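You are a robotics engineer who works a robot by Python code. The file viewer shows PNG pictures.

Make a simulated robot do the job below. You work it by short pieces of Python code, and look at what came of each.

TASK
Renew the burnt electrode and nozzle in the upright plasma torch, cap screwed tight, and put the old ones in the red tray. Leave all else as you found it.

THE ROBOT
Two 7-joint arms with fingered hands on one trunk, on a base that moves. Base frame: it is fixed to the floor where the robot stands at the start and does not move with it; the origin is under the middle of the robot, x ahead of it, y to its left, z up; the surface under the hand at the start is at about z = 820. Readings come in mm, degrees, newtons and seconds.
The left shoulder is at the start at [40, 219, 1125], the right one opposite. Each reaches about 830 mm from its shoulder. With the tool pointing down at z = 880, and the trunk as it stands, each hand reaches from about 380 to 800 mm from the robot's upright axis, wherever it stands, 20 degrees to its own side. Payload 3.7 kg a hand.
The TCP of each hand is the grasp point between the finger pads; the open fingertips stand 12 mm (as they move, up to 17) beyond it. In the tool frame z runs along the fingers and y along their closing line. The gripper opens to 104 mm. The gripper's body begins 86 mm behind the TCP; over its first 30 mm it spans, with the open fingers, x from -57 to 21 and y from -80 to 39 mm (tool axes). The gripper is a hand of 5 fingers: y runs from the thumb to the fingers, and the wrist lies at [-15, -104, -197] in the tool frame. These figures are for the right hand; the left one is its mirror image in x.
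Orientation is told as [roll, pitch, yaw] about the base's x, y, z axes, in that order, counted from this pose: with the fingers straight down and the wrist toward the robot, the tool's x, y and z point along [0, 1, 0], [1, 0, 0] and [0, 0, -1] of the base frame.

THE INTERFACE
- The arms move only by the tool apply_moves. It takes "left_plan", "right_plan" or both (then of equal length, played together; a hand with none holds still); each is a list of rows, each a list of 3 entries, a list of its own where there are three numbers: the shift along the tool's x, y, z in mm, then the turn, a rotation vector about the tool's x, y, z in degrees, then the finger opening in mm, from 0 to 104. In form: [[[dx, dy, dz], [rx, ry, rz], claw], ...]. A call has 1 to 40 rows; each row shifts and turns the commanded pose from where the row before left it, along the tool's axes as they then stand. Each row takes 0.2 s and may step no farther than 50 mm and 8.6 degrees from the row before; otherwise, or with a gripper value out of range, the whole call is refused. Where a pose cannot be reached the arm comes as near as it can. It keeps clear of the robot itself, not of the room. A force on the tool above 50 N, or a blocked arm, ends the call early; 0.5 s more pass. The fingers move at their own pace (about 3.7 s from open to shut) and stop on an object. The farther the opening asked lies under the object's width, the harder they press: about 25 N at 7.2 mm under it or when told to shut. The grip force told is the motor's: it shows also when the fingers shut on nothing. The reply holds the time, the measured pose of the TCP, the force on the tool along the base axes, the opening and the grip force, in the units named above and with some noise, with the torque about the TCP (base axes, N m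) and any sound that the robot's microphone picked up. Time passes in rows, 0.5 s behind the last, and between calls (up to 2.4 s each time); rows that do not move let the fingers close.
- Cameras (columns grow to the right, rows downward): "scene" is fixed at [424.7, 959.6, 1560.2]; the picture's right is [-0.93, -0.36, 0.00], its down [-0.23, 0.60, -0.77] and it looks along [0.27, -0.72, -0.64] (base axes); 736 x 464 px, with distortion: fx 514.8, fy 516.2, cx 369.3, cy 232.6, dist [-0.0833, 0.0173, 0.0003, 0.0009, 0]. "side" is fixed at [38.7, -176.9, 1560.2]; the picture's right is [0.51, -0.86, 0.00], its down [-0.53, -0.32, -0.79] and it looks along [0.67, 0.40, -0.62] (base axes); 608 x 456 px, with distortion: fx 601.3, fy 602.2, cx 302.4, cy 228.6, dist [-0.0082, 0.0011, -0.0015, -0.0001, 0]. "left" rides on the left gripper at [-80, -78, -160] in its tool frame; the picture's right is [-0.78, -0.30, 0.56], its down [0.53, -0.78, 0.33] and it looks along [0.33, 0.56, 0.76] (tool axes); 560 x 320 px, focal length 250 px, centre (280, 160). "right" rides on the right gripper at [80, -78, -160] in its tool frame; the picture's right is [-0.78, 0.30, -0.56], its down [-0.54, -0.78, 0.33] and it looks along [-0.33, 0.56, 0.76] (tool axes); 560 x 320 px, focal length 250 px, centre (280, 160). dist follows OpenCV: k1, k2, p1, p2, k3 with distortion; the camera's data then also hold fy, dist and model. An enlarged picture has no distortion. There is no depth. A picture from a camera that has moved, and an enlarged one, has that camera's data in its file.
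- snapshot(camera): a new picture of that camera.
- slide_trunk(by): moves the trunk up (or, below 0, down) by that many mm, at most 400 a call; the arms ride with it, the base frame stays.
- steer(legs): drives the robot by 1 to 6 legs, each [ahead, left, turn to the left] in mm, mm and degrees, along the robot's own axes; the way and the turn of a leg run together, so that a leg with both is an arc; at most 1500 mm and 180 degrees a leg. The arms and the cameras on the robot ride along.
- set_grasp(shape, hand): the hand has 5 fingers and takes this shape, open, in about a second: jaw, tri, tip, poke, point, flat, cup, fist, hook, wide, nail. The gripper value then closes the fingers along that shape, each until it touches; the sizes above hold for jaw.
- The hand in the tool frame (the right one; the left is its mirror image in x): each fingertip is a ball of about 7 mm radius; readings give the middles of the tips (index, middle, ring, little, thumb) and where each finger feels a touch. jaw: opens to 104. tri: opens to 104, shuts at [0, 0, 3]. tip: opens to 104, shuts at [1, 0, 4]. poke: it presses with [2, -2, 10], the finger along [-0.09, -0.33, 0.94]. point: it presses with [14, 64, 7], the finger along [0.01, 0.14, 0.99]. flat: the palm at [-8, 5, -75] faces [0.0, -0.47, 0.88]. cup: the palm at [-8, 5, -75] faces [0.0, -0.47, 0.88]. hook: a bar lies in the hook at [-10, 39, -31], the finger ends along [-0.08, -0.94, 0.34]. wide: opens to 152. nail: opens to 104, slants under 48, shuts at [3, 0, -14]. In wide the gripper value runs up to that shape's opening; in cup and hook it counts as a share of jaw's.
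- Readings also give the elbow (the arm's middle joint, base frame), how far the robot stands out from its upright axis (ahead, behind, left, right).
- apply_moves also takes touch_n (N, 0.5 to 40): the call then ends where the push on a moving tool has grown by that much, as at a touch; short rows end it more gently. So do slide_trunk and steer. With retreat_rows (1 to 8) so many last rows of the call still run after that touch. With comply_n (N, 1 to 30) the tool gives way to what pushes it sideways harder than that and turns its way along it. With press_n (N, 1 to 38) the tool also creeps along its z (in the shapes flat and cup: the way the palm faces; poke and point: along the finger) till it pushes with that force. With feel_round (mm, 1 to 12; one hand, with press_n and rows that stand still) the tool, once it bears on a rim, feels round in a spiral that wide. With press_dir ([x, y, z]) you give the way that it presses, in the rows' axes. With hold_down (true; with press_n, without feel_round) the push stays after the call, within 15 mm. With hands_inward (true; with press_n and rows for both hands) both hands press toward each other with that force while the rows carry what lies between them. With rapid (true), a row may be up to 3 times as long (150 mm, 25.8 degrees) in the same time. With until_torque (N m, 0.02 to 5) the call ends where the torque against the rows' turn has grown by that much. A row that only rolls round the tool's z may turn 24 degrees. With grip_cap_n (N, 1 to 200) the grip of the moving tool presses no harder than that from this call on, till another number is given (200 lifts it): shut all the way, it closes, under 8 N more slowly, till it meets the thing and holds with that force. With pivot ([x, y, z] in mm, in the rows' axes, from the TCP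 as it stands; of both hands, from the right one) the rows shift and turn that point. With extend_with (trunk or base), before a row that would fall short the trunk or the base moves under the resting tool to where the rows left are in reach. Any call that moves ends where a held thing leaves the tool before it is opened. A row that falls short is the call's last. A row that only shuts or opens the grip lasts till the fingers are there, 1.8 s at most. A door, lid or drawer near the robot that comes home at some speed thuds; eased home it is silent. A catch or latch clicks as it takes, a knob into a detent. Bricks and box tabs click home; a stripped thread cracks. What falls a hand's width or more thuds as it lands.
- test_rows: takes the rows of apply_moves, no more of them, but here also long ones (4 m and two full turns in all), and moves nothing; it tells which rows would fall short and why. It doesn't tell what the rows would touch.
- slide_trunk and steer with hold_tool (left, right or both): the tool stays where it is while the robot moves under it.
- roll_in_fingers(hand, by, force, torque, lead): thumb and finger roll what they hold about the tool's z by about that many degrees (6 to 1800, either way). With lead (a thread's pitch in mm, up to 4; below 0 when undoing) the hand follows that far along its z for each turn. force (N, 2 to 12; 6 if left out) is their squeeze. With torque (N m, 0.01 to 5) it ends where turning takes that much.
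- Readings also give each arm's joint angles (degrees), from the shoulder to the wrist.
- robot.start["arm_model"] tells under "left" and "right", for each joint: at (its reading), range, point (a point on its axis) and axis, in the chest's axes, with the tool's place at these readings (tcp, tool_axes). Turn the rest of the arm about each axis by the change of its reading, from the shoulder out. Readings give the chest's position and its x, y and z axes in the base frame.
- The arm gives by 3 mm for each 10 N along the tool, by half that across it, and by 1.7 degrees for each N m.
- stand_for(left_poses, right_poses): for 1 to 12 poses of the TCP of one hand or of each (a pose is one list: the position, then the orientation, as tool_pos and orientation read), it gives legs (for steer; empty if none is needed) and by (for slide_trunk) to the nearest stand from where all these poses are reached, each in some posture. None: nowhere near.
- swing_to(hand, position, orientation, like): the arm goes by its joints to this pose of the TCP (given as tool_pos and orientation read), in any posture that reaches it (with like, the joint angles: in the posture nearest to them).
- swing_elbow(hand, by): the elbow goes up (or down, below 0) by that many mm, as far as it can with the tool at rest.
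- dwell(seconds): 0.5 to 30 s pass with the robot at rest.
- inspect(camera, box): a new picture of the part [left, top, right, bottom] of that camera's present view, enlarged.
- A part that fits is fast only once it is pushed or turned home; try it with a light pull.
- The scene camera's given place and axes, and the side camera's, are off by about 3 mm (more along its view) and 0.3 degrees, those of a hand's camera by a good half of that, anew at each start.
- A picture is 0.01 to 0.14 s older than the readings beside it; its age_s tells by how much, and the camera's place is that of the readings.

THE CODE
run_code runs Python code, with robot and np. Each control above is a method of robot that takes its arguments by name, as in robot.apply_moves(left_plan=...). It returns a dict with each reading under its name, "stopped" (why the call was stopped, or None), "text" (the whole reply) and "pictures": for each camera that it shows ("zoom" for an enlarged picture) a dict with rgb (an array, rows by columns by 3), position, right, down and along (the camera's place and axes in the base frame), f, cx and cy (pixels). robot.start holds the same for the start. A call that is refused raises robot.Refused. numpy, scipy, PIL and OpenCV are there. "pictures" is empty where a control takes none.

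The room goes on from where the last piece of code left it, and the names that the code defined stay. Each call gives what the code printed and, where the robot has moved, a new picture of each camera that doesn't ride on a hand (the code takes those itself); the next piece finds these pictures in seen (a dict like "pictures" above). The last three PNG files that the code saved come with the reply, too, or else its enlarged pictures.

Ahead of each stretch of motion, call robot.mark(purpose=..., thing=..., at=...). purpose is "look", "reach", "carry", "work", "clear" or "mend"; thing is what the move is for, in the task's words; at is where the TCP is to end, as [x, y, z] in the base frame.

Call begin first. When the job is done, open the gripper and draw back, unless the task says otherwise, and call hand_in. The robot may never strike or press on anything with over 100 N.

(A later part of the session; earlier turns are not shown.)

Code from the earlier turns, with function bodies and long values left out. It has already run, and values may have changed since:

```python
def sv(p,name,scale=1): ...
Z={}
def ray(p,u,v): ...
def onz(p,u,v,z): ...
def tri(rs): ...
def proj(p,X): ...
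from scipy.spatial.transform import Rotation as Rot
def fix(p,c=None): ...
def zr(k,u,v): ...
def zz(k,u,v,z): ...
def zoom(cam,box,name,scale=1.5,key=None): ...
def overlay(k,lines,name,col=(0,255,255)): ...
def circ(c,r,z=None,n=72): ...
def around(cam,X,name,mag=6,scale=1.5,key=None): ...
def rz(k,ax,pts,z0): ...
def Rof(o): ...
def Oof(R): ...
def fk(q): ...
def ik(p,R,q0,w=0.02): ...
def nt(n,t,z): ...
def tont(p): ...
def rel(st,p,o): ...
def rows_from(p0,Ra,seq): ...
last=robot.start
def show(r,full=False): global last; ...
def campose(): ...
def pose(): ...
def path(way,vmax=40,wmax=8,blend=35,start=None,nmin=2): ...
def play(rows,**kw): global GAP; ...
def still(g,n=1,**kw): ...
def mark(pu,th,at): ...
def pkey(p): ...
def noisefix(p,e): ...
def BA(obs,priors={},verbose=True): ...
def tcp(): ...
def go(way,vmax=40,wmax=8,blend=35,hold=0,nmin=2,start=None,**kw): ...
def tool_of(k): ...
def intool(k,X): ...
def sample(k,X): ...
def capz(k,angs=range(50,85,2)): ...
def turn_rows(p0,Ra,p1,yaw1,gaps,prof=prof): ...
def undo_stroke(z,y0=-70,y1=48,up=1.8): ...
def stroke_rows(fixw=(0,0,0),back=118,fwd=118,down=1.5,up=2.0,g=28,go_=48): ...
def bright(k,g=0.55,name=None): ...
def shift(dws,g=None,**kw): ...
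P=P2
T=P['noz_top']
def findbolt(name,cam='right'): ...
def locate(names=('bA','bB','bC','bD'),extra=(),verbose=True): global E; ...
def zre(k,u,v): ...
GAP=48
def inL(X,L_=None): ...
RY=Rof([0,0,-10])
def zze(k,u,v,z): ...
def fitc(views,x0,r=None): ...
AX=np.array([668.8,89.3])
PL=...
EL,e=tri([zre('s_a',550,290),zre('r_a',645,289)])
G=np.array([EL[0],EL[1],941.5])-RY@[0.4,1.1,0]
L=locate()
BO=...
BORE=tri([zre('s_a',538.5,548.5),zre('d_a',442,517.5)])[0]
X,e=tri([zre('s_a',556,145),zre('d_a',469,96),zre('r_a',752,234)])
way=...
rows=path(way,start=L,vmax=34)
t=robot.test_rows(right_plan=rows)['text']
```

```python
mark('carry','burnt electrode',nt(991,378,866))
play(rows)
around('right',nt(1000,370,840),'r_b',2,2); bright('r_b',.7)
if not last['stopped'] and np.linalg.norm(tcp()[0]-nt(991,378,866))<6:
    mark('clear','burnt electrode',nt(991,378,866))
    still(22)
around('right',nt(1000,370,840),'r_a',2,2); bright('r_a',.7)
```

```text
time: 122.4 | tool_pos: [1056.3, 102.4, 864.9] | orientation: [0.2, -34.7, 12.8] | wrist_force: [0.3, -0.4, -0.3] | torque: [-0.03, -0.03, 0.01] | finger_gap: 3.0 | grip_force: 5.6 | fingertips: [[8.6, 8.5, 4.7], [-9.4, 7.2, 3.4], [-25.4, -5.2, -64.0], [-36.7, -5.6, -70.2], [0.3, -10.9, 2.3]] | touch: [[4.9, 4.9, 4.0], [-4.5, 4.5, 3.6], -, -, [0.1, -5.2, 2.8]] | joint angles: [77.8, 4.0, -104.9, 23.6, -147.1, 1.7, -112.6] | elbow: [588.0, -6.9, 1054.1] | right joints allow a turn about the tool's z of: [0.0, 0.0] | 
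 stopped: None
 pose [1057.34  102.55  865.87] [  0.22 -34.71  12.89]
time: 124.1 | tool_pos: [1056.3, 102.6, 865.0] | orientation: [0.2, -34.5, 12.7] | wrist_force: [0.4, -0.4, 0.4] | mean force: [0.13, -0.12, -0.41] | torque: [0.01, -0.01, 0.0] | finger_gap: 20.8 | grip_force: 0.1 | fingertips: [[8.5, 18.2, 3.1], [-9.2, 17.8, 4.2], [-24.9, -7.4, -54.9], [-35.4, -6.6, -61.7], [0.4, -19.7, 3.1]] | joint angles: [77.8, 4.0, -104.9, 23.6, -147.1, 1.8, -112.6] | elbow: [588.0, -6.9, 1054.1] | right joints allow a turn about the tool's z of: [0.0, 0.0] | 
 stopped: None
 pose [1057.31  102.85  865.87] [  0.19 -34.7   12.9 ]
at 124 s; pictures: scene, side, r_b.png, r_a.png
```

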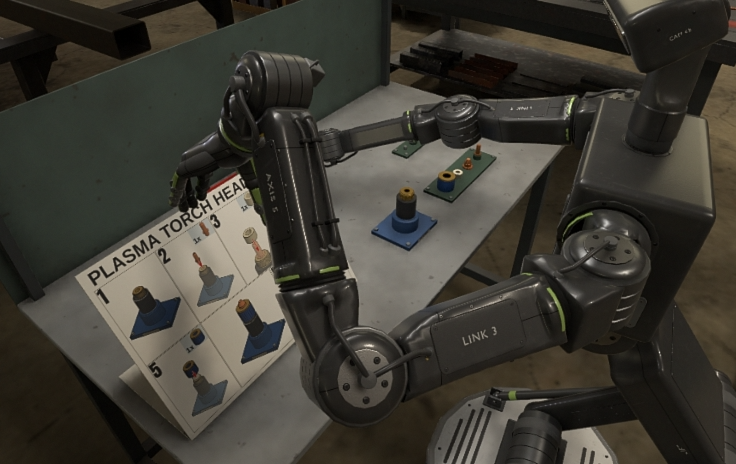

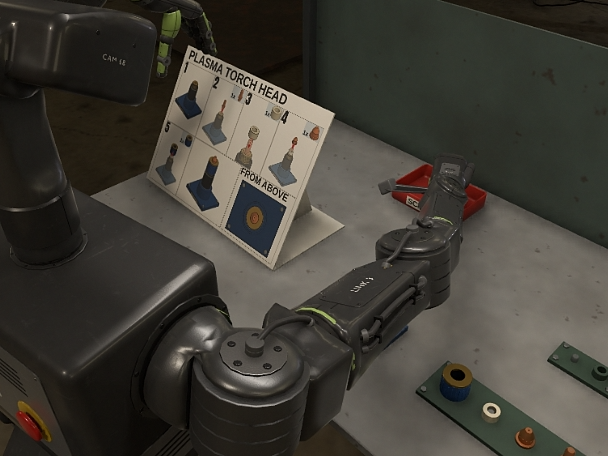

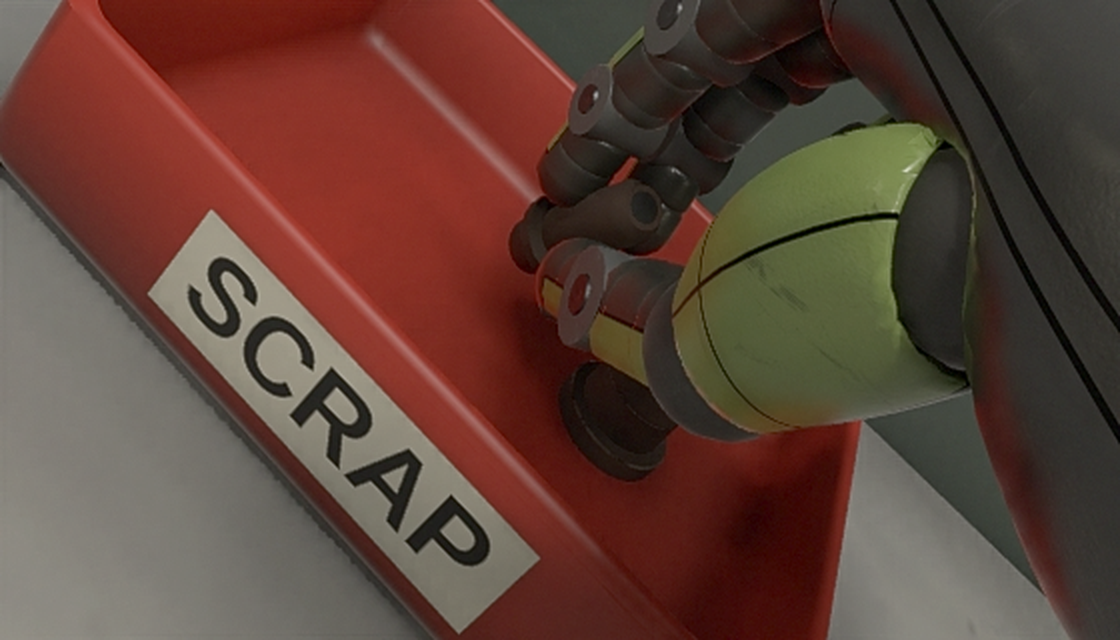

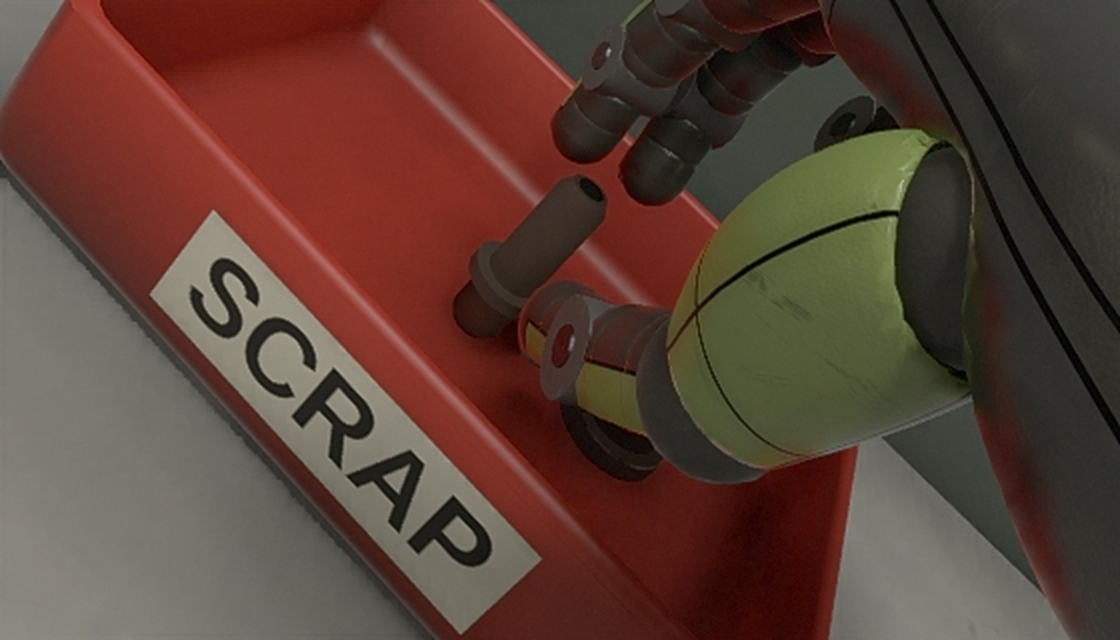

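```python
NE=P['newel']
G=np.array([NE[0],NE[1],882])-RY@[0.2,1.9,0]
p0,Ra=tcp()
way=[(p0+[-6,0,55],[0,-35,12],22),(nt(880,300,985),[0,-25,5],22),([700,-130,975],[0,-6,-7],22),([G[0]+3,G[1]+3,930],[0,0,-10],22),(G,[0,0,-10],22)]
rows=path(way,start=(p0,Ra),vmax=40); t=robot.test_rows(right_plan=rows)['text']; print(t)
if t.startswith('every'):
    mark('reach','new electrode',[G[0],G[1],857])
    play(rows); L=locate(PL)
    around('side',nt(1000,380,835),'d_tr',5)
    around('right',[NE[0],NE[1],855],'r_a',5,2); bright('r_a',.7)
    around('scene',[NE[0],NE[1],860],'s_a',12); bright('s_a',.7)
```

```text
every row is in reach
right fingertips at the last pose, as now bent (base frame): [[588.0, -246.0, 876.0], [585.0, -264.0, 876.0], [558.0, -275.0, 935.0], [556.0, -286.0, 942.0], [550.0, -249.0, 877.0]]
time: 129.3 | tool_pos: [570.1, -251.7, 878.6] | orientation: [0.0, -0.3, -9.9] | wrist_force: [-0.4, 0.3, -0.4] | torque: [-0.04, 0.02, 0.01] | finger_gap: 20.7 | grip_force: 0.0 | fingertips: [[8.5, 18.2, 3.1], [-9.2, 17.8, 4.2], [-24.9, -7.4, -54.9], [-37.4, -7.9, -61.6], [0.4, -19.7, 3.1]] | joint angles: [96.1, 108.4, -105.1, 122.7, -112.7, 48.7, -153.2] | elbow: [171.8, -279.2, 1114.8] | right joints allow a turn about the tool's z of: [340.0, -10.0] | 
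 stopped: None
 pose [ 569.25 -251.96  878.28] [  0.09  -0.3  -10.01]
located [ 569.68 -251.83  878.44] [ 0.05 -0.3  -9.96] vs mean [ 569.68 -251.83  878.44] [] 0.0
at 129 s; pictures: scene, side, d_tr.png, r_a.png, s_a.png
```

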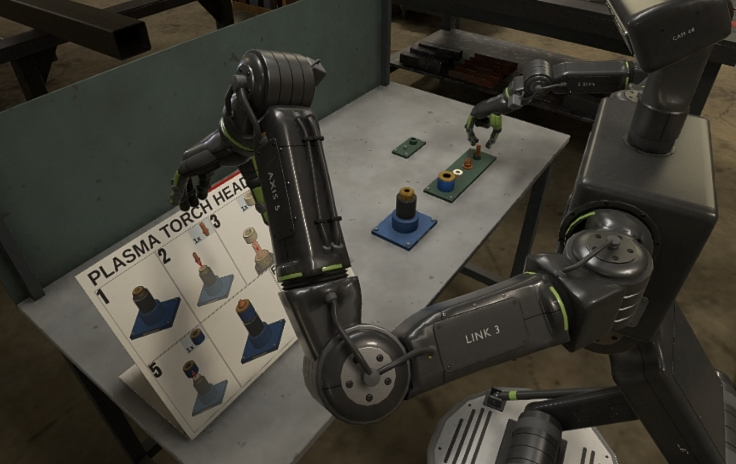

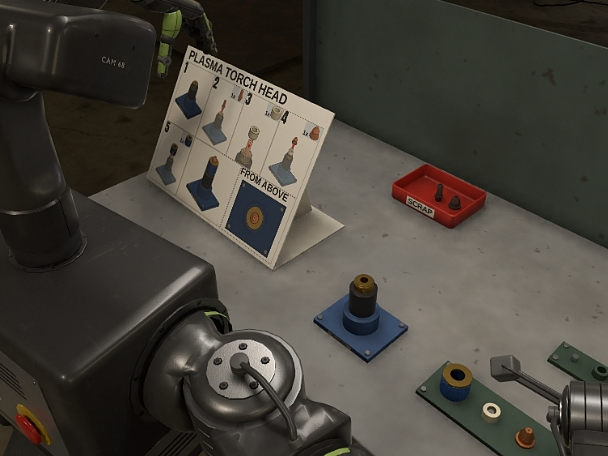

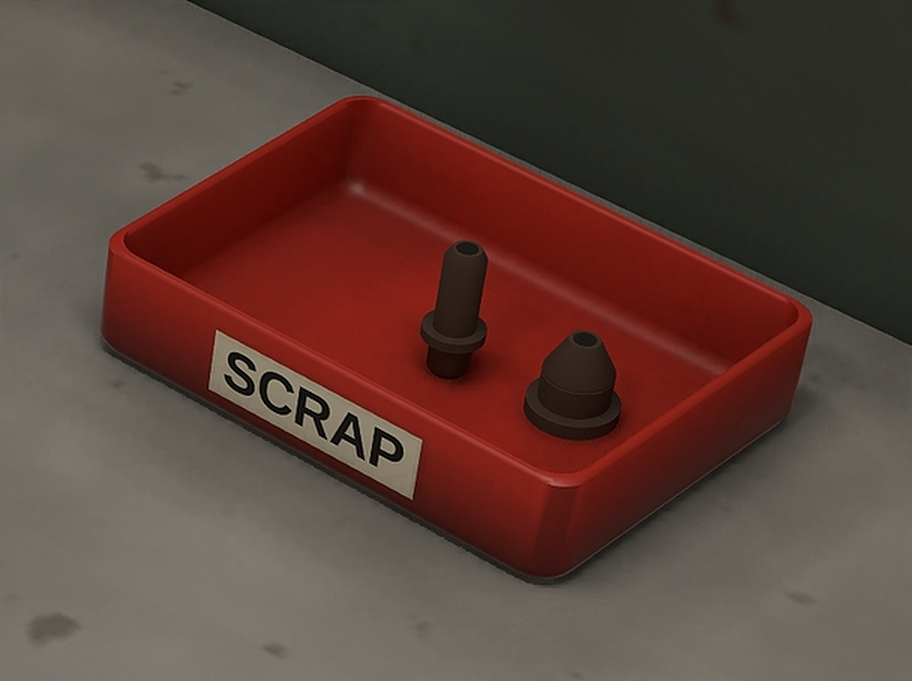

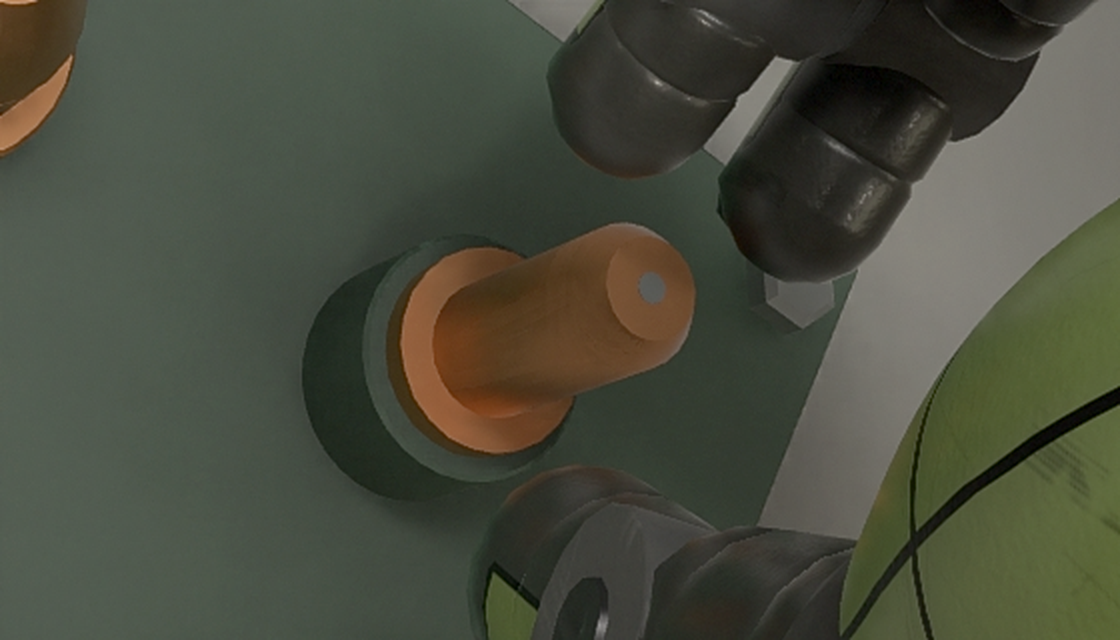

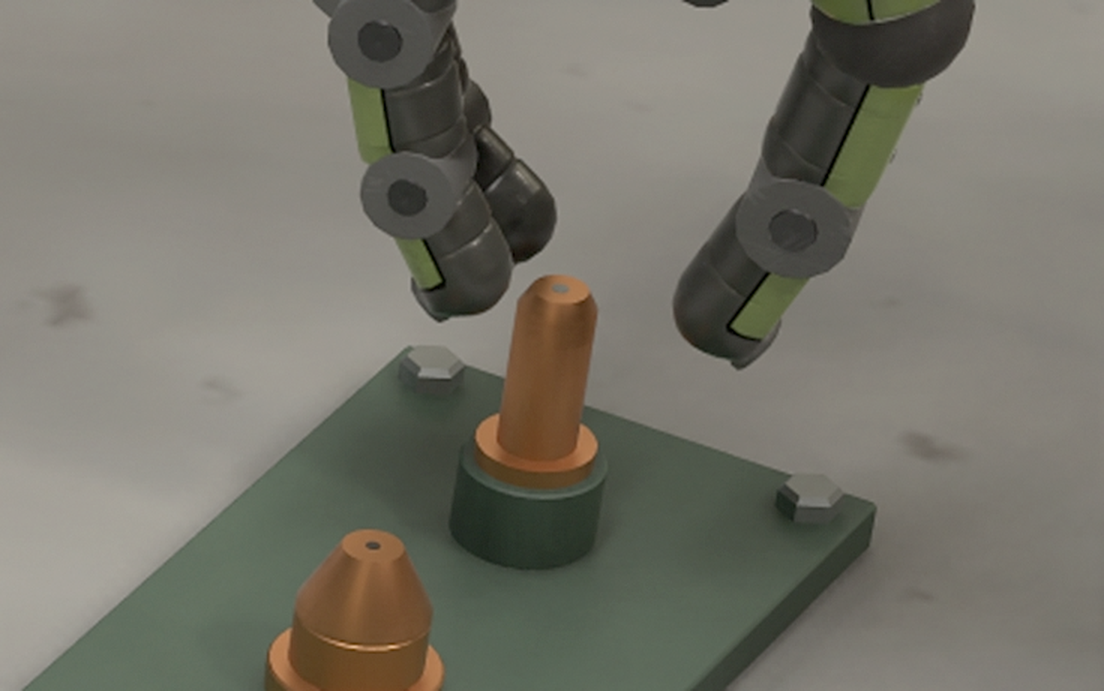

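```python
print(tri([zre('s_a',561,289),zre('r_a',651,288)]))
L=locate(PL,extra=[(('r_a',651,288),NE)]); print(inL(NE))
G=np.array([NE[0],NE[1],857.7])-RY@[0.2,1.8,0]
go([((L[0]+G)/2+np.r_[(G-L[0])[:2]*.45,0],[0,0,-10],22),(G,[0,0,-10],22)],vmax=9,start=L)
L=locate(PL); print(inL(NE))
around('right',[NE[0],NE[1],855],'r_a',5,2); bright('r_a',.7)
around('scene',[NE[0],NE[1],860],'s_a',12); bright('s_a',.7)
```

```text
(array([ 575.09, -253.07,  869.58]), [0.25, 0.25])
located [ 569.39 -251.87  878.35] [ 0.05 -0.3  -9.96] vs mean [ 569.68 -251.83  878.44] [('r_a', 0)] 0.2
[-0.48  5.87  9.15]
time: 130.5 | tool_pos: [573.6, -251.8, 857.9] | orientation: [-0.2, 0.1, -10.0] | wrist_force: [0.3, 0.5, -0.7] | torque: [0.01, 0.04, -0.01] | finger_gap: 20.7 | grip_force: 0.0 | fingertips: [[8.5, 18.2, 3.1], [-9.2, 17.8, 4.2], [-24.9, -7.4, -54.9], [-37.4, -7.9, -61.6], [0.4, -19.7, 3.1]] | joint angles: [94.5, 106.4, -107.8, 121.2, -115.7, 45.5, -150.8] | elbow: [181.3, -280.1, 1113.8] | right joints allow a turn about the tool's z of: [340.0, -10.0] | 
 stopped: None
 pose [ 573.62 -252.44  858.61] [ -0.11   0.1  -10.03]
located [ 574.03 -252.11  858.3 ] [ -0.15   0.1  -10.01] vs mean [ 573.61 -252.12  858.25] [('_b_pD', np.float64(43.2))] 0.4
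[ -1.06   1.29 -10.92]
at 130 s; pictures: scene, side, r_a.png, s_a.png
```

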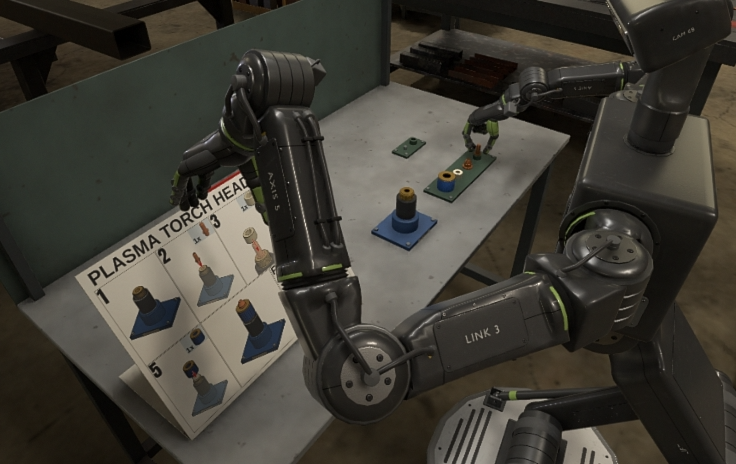

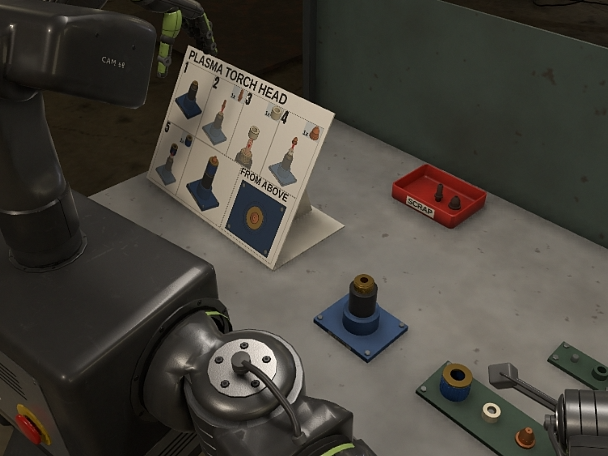

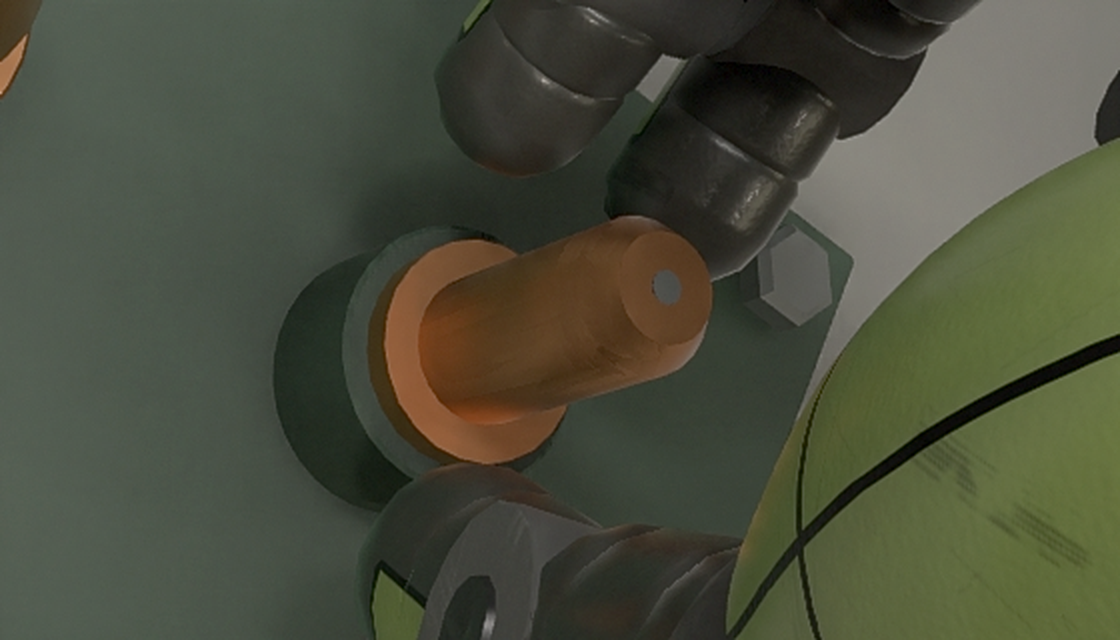

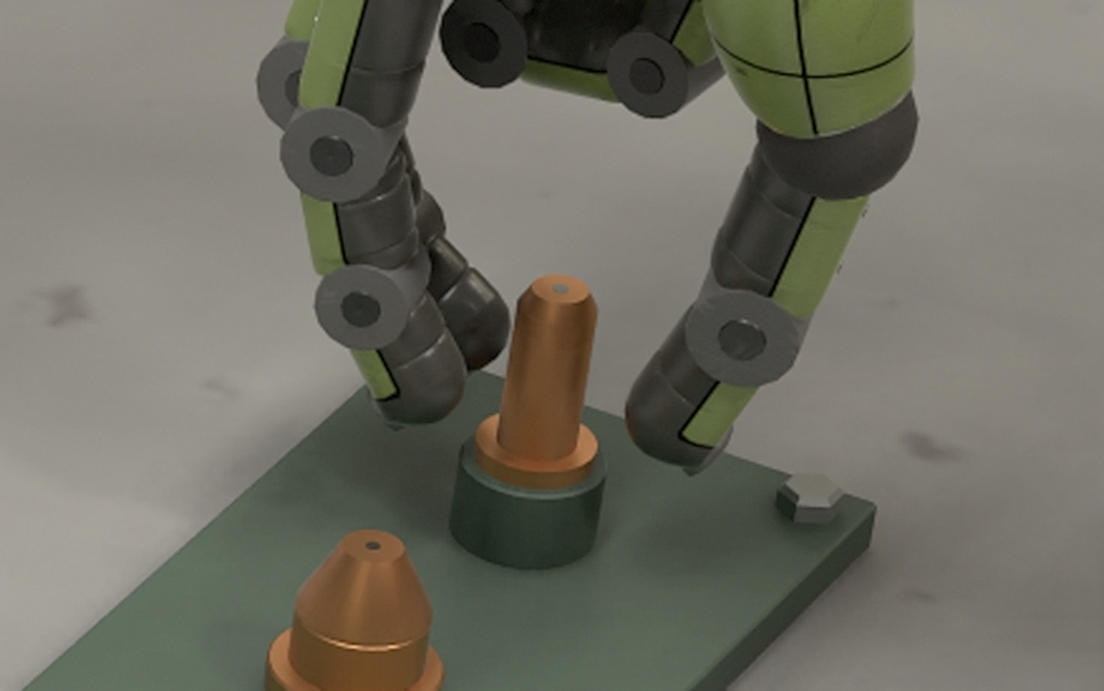

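```python
L=locate(PL,extra=[(('r_a',667,287),NE)]); d=inL(NE)[:2]-[0.1,1.6]; print(d)
play([[[float(d[0]),float(d[1]),0],[0,0,0],16],[[0,0,0],[0,0,0],0]],grip_cap_n=7)
around('scene',[NE[0],NE[1],860],'s_b',12); bright('s_b',.7)
if last['right_grip_force']>3:
    mark('carry','new electrode',[AX[0],AX[1],941])
    shift([[0,0,2],[0,0,4],[0,0,5],[0,0,7],[0,0,8],[0,0,6]])
L=locate(PL)
around('right',L[0]-[0,0,10],'r_a',5,2); bright('r_a',.7)
around('scene',L[0]-[0,0,15],'s_a',12); bright('s_a',.7)
```

```text
located [ 573.98 -252.36  858.24] [ -0.14   0.09 -10.02] vs mean [ 573.61 -252.12  858.25] [('_b_pD', np.float64(43.3)), ('r_a', 0)] 1.9
[-0.9 -0.3]
time: 132.5 | tool_pos: [573.1, -254.3, 857.9] | orientation: [-0.2, 0.1, -10.0] | wrist_force: [0.9, 0.5, 0.6] | torque: [0.0, -0.01, 0.0] | finger_gap: 6.1 | grip_force: 5.1 | fingertips: [[8.1, 10.9, 3.5], [-9.6, 8.1, 2.4], [-25.5, -7.2, -59.9], [-36.0, -7.8, -65.8], [1.3, -9.7, 2.2]] | touch: [[5.1, 5.9, 3.5], [-4.8, 4.6, 3.2], -, -, [0.7, -3.8, 3.0]] | joint angles: [94.4, 106.5, -107.8, 121.0, -115.6, 45.3, -151.1] | elbow: [183.3, -280.6, 1116.4] | right joints allow a turn about the tool's z of: [340.0, -10.0] | 
 stopped: None
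 pose [ 572.92 -251.96  858.93] [-0.05  0.03 -9.99]
time: 134.1 | tool_pos: [571.9, -255.0, 891.4] | orientation: [-0.2, 0.1, -10.0] | wrist_force: [0.0, -0.3, -1.3] | torque: [0.01, -0.02, 0.01] | finger_gap: 3.1 | grip_force: 5.3 | fingertips: [[8.1, 10.9, 3.5], [-9.1, 7.6, 3.3], [-25.2, -5.5, -64.5], [-36.4, -4.9, -69.4], [0.4, -9.2, 2.9]] | touch: [[5.3, 6.2, 3.6], [-4.7, 5.9, 3.3], -, -, [0.9, -4.6, 3.7]] | joint angles: [98.3, 107.9, -103.8, 122.2, -110.4, 52.1, -154.7] | elbow: [173.7, -281.2, 1111.0] | right joints allow a turn about the tool's z of: [340.0, -10.0] | 
 stopped: None
 pose [ 572.07 -254.19  891.41] [ -0.09   0.09 -10.03]
located [ 573.08 -253.62  891.  ] [ -0.12   0.08 -10.02] vs mean [ 571.99 -254.6   891.4 ] [('_b_pD', np.float64(44.1))] 5.3
at 134 s; pictures: scene, side, s_b.png, r_a.png, s_a.png
```

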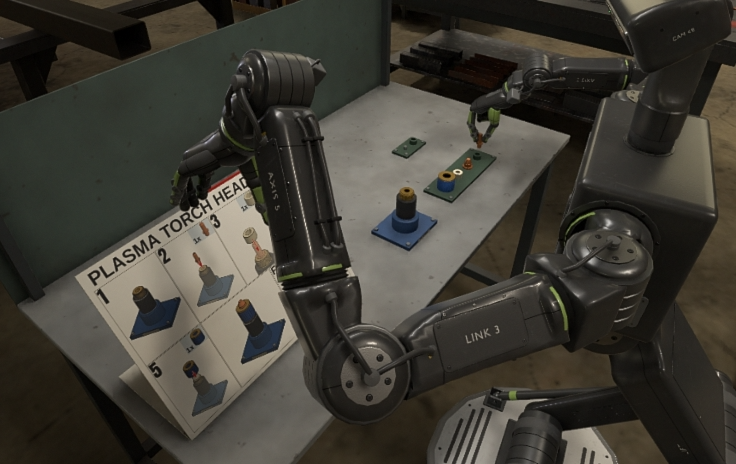

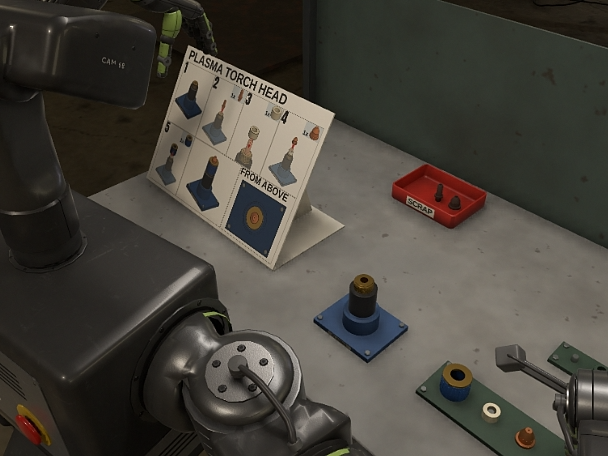

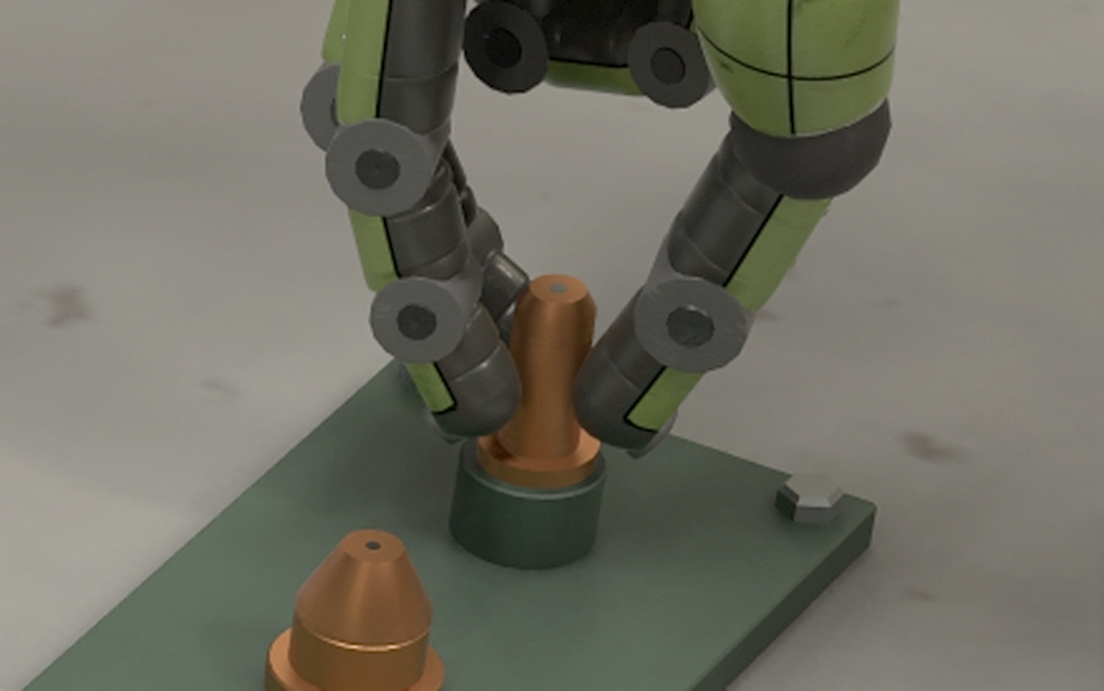

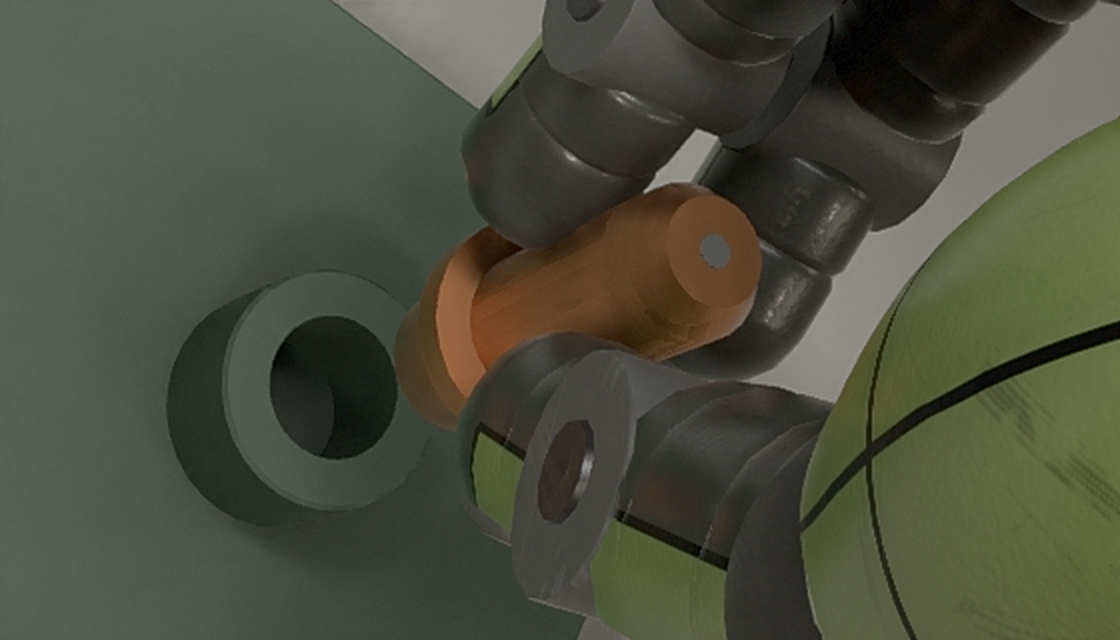

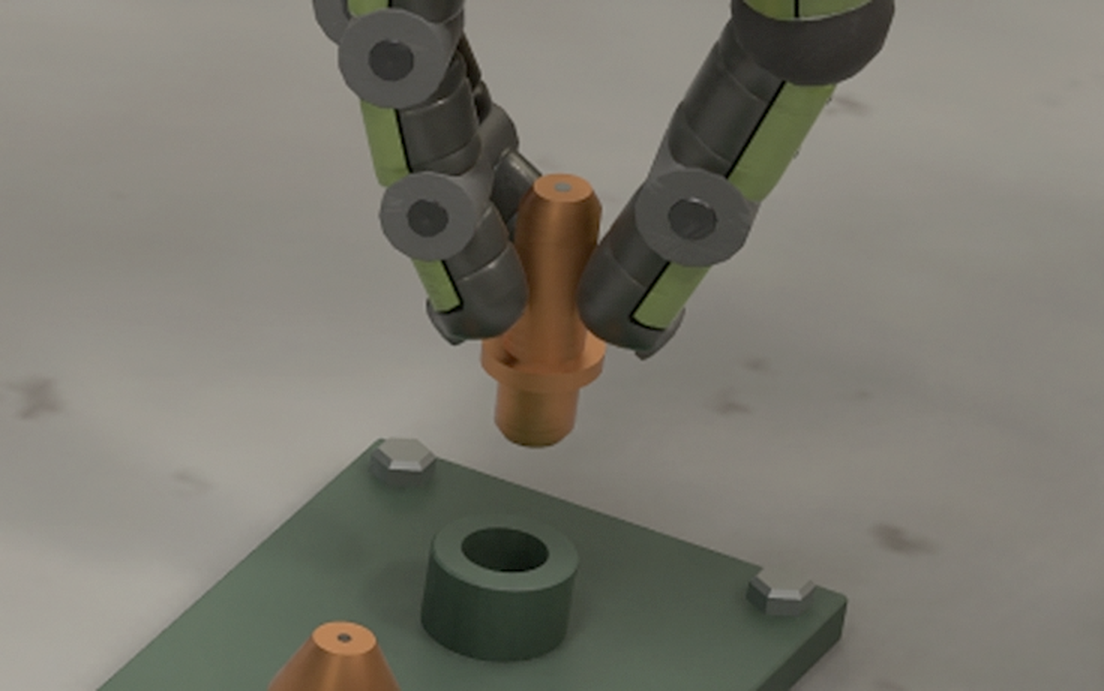

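```python
X,e=tri([zre('s_a',563,187),zre('r_a',714,250)]); print('el',X,e,inL(X)); ET=inL(X)
G=np.array([BORE[0],BORE[1],959.5])-RY@[ET[0],ET[1],0]
way=[([610,-190,945],[0,0,-10],0),([668,-40,990],[0,0,-10],0),([G[0]+1,G[1]-1,992],[0,0,-10],0),(G,[0,0,-10],0)]
rows=path(way,start=L,vmax=32); t=robot.test_rows(right_plan=rows)['text']; print(t)
def look3(X,g=.7):
    around('right',X,'r_a',5,2); bright('r_a',g)
    around('scene',X,'s_a',13); bright('s_a',g)
    around('side',X,'d_a',10); bright('d_a',g)
if t.startswith('every'):
    play(rows); L=locate(); look3([AX[0],AX[1],942])
```

```text
el [ 575.   -252.41  902.37] [0.21, 0.21] [  1.5    1.66 -11.37]
every row is in reach
right fingertips at the last pose, as now bent (base frame): [[679.0, 94.0, 957.0], [674.0, 76.0, 957.0], [658.0, 63.0, 1025.0], [656.0, 51.0, 1030.0], [658.0, 88.0, 958.0]]
time: 138.0 | tool_pos: [668.2, 84.8, 960.2] | orientation: [0.5, 0.1, -10.2] | wrist_force: [-0.5, -0.4, -0.2] | torque: [0.0, -0.01, 0.02] | finger_gap: 3.7 | grip_force: 6.8 | fingertips: [[8.9, 8.7, 4.0], [-8.7, 6.6, 3.8], [-25.8, -4.3, -66.0], [-37.1, -4.6, -70.5], [0.3, -9.6, 3.1]] | touch: [[5.2, 5.7, 3.8], [-3.9, 5.2, 4.1], -, -, [1.1, -3.9, 2.8]] | joint angles: [101.7, 42.7, -95.6, 131.1, -119.0, 88.3, -85.2] | elbow: [499.7, -200.1, 1176.8] | right joints allow a turn about the tool's z of: [290.0, -60.0] | 
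 stopped: None
 pose [668.48  85.08 960.83] [  0.38   0.03 -10.02]
located [668.71  85.55 959.81] [  0.46   0.06 -10.1 ] vs mean [668.34  84.94 960.52] [('_b_bA', np.float64(39.8)), ('_b_bB', np.float64(40.0)), ('_b_bD', np.float64(40.0))] 3.0
at 138 s; pictures: scene, side, r_a.png, s_a.png, d_a.png
```

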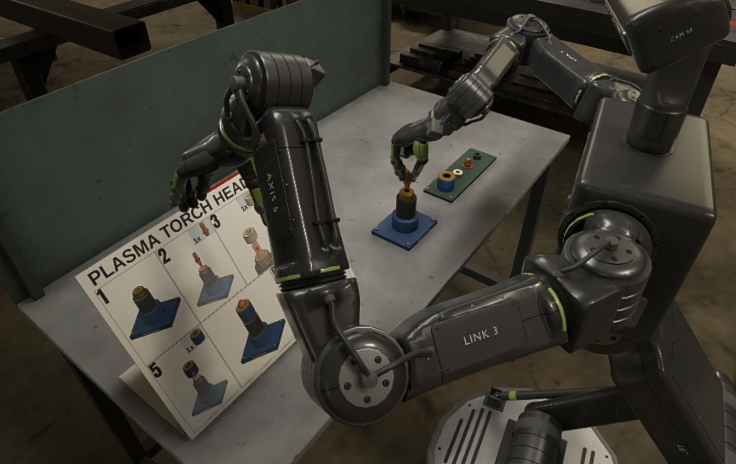

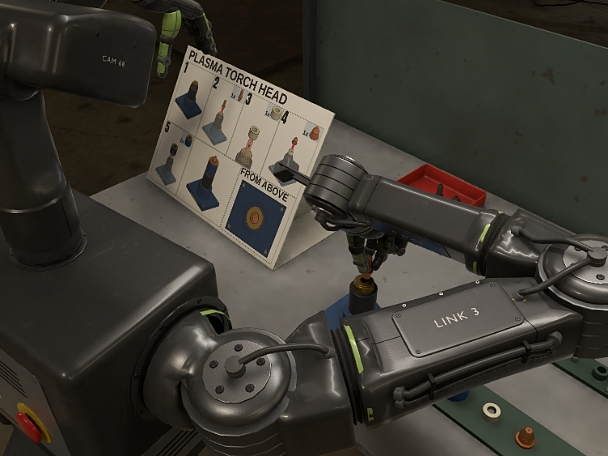

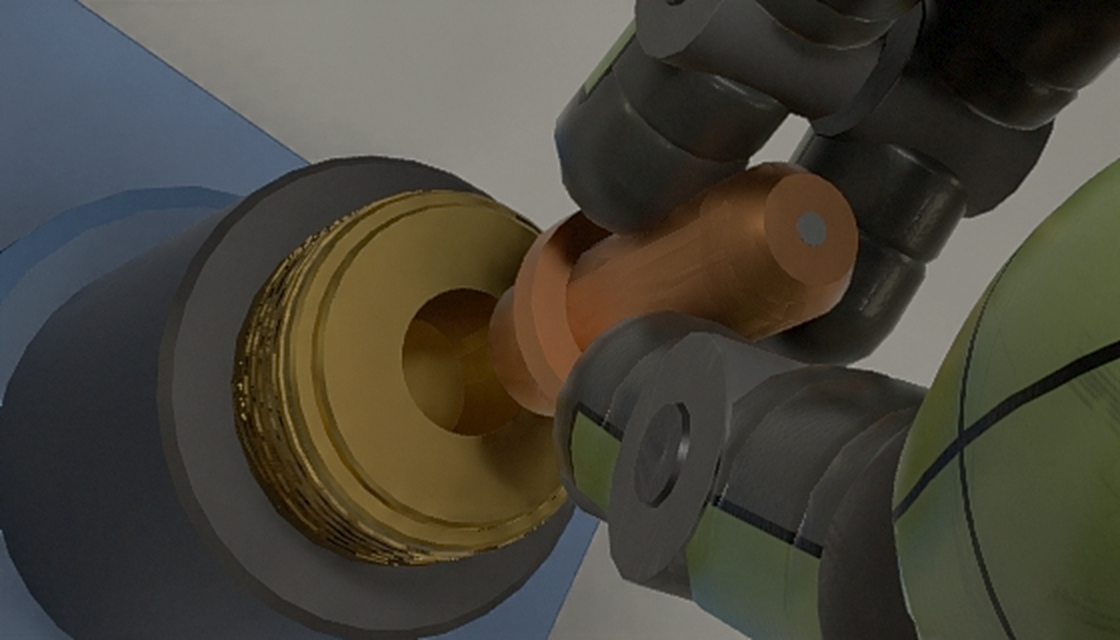

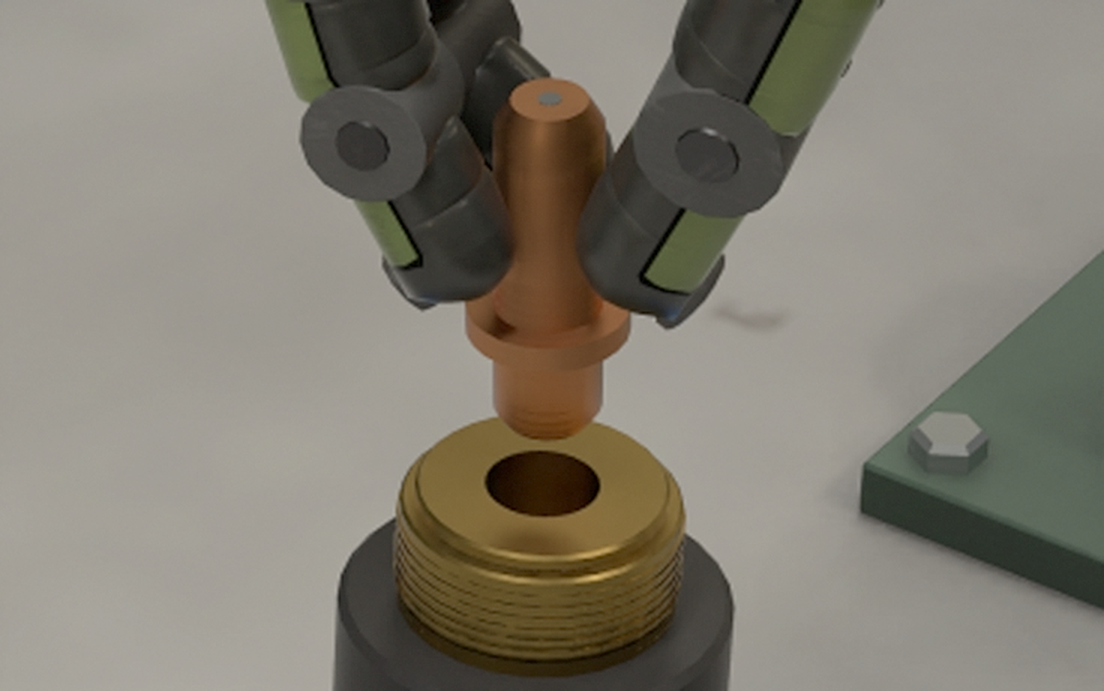

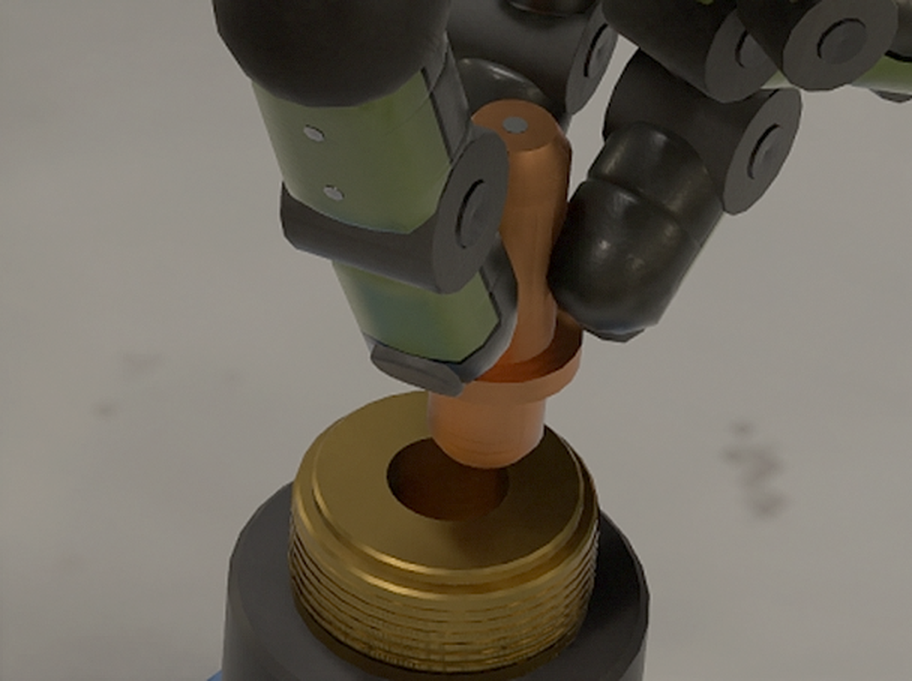

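```python
def axis(views):
    top,e=tri([zre(k,*a) for k,a,b in views]); ns=[]
    for k,a,b in views:
        n=np.cross(zre(k,*a)[1],zre(k,*b)[1]); ns.append(n/np.linalg.norm(n))
    d=np.linalg.svd(np.array(ns))[2][-1]; d*=-np.sign(d[2]); return top,d,e
top,dv,e=axis([('s_a',(550,99),(547.5,400)),('d_a',(515,125),(486.5,425))])
tip=top+41*dv; print(top,np.degrees(dv[:2]),e,'tip',tip,'in tool',inL(top),inL(tip))
print(tri([zre('s_a',542.5,483.5),zre('d_a',447.5,479)]),BORE)
```

```text
[671.32  85.99 970.83] [-2.28 -0.81] [0.15, 0.15] tip [669.69  85.41 929.87] in tool [  0.98   2.48 -11.02] [-0.21  1.02 29.94]
(array([668.84,  88.83, 923.09]), [0.12, 0.12]) [668.89  88.82 923.08]
at 138 s; pictures: none, as the robot has not moved
```

```python
def align(tip,dv,target,n=3):
    ax=np.cross(dv,[0,0,-1.]); dR=Rot.from_rotvec(ax).as_matrix()
    p1=np.array(target)+dR@(L[0]-tip); R1=dR@L[1]
    return go([(p1,R1,GAP)],vmax=5,start=L,nmin=n)
align(tip,dv,[BORE[0],BORE[1]-.3,925.6])
L=locate(); look3([AX[0],AX[1],942])
```

```text
time: 138.9 | tool_pos: [665.5, 89.8, 955.5] | orientation: [1.6, -2.1, -10.1] | wrist_force: [0.1, 0.8, -0.6] | torque: [-0.01, 0.01, -0.01] | finger_gap: 3.7 | grip_force: 6.4 | fingertips: [[8.9, 8.7, 4.0], [-8.7, 6.6, 3.8], [-25.8, -4.3, -66.0], [-37.1, -4.6, -70.5], [0.3, -9.6, 3.1]] | touch: [[4.9, 6.1, 3.5], [-3.7, 5.4, 3.7], -, -, [0.8, -3.5, 3.1]] | joint angles: [100.8, 42.8, -96.2, 133.2, -122.6, 88.2, -82.4] | elbow: [502.4, -200.6, 1168.8] | right joints allow a turn about the tool's z of: [290.0, -60.0] | 
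 stopped: None
 pose [666.36  89.36 956.48] [  1.69  -2.1  -10.11]
located [666.52  88.82 955.72] [  1.62  -2.11 -10.09] vs mean [665.93  89.58 955.99] [('_b_bA', np.float64(39.9)), ('_b_bB', np.float64(39.9)), ('_b_bD', np.float64(40.0))] 3.2
at 139 s; pictures: scene, side, r_a.png, s_a.png, d_a.png
```

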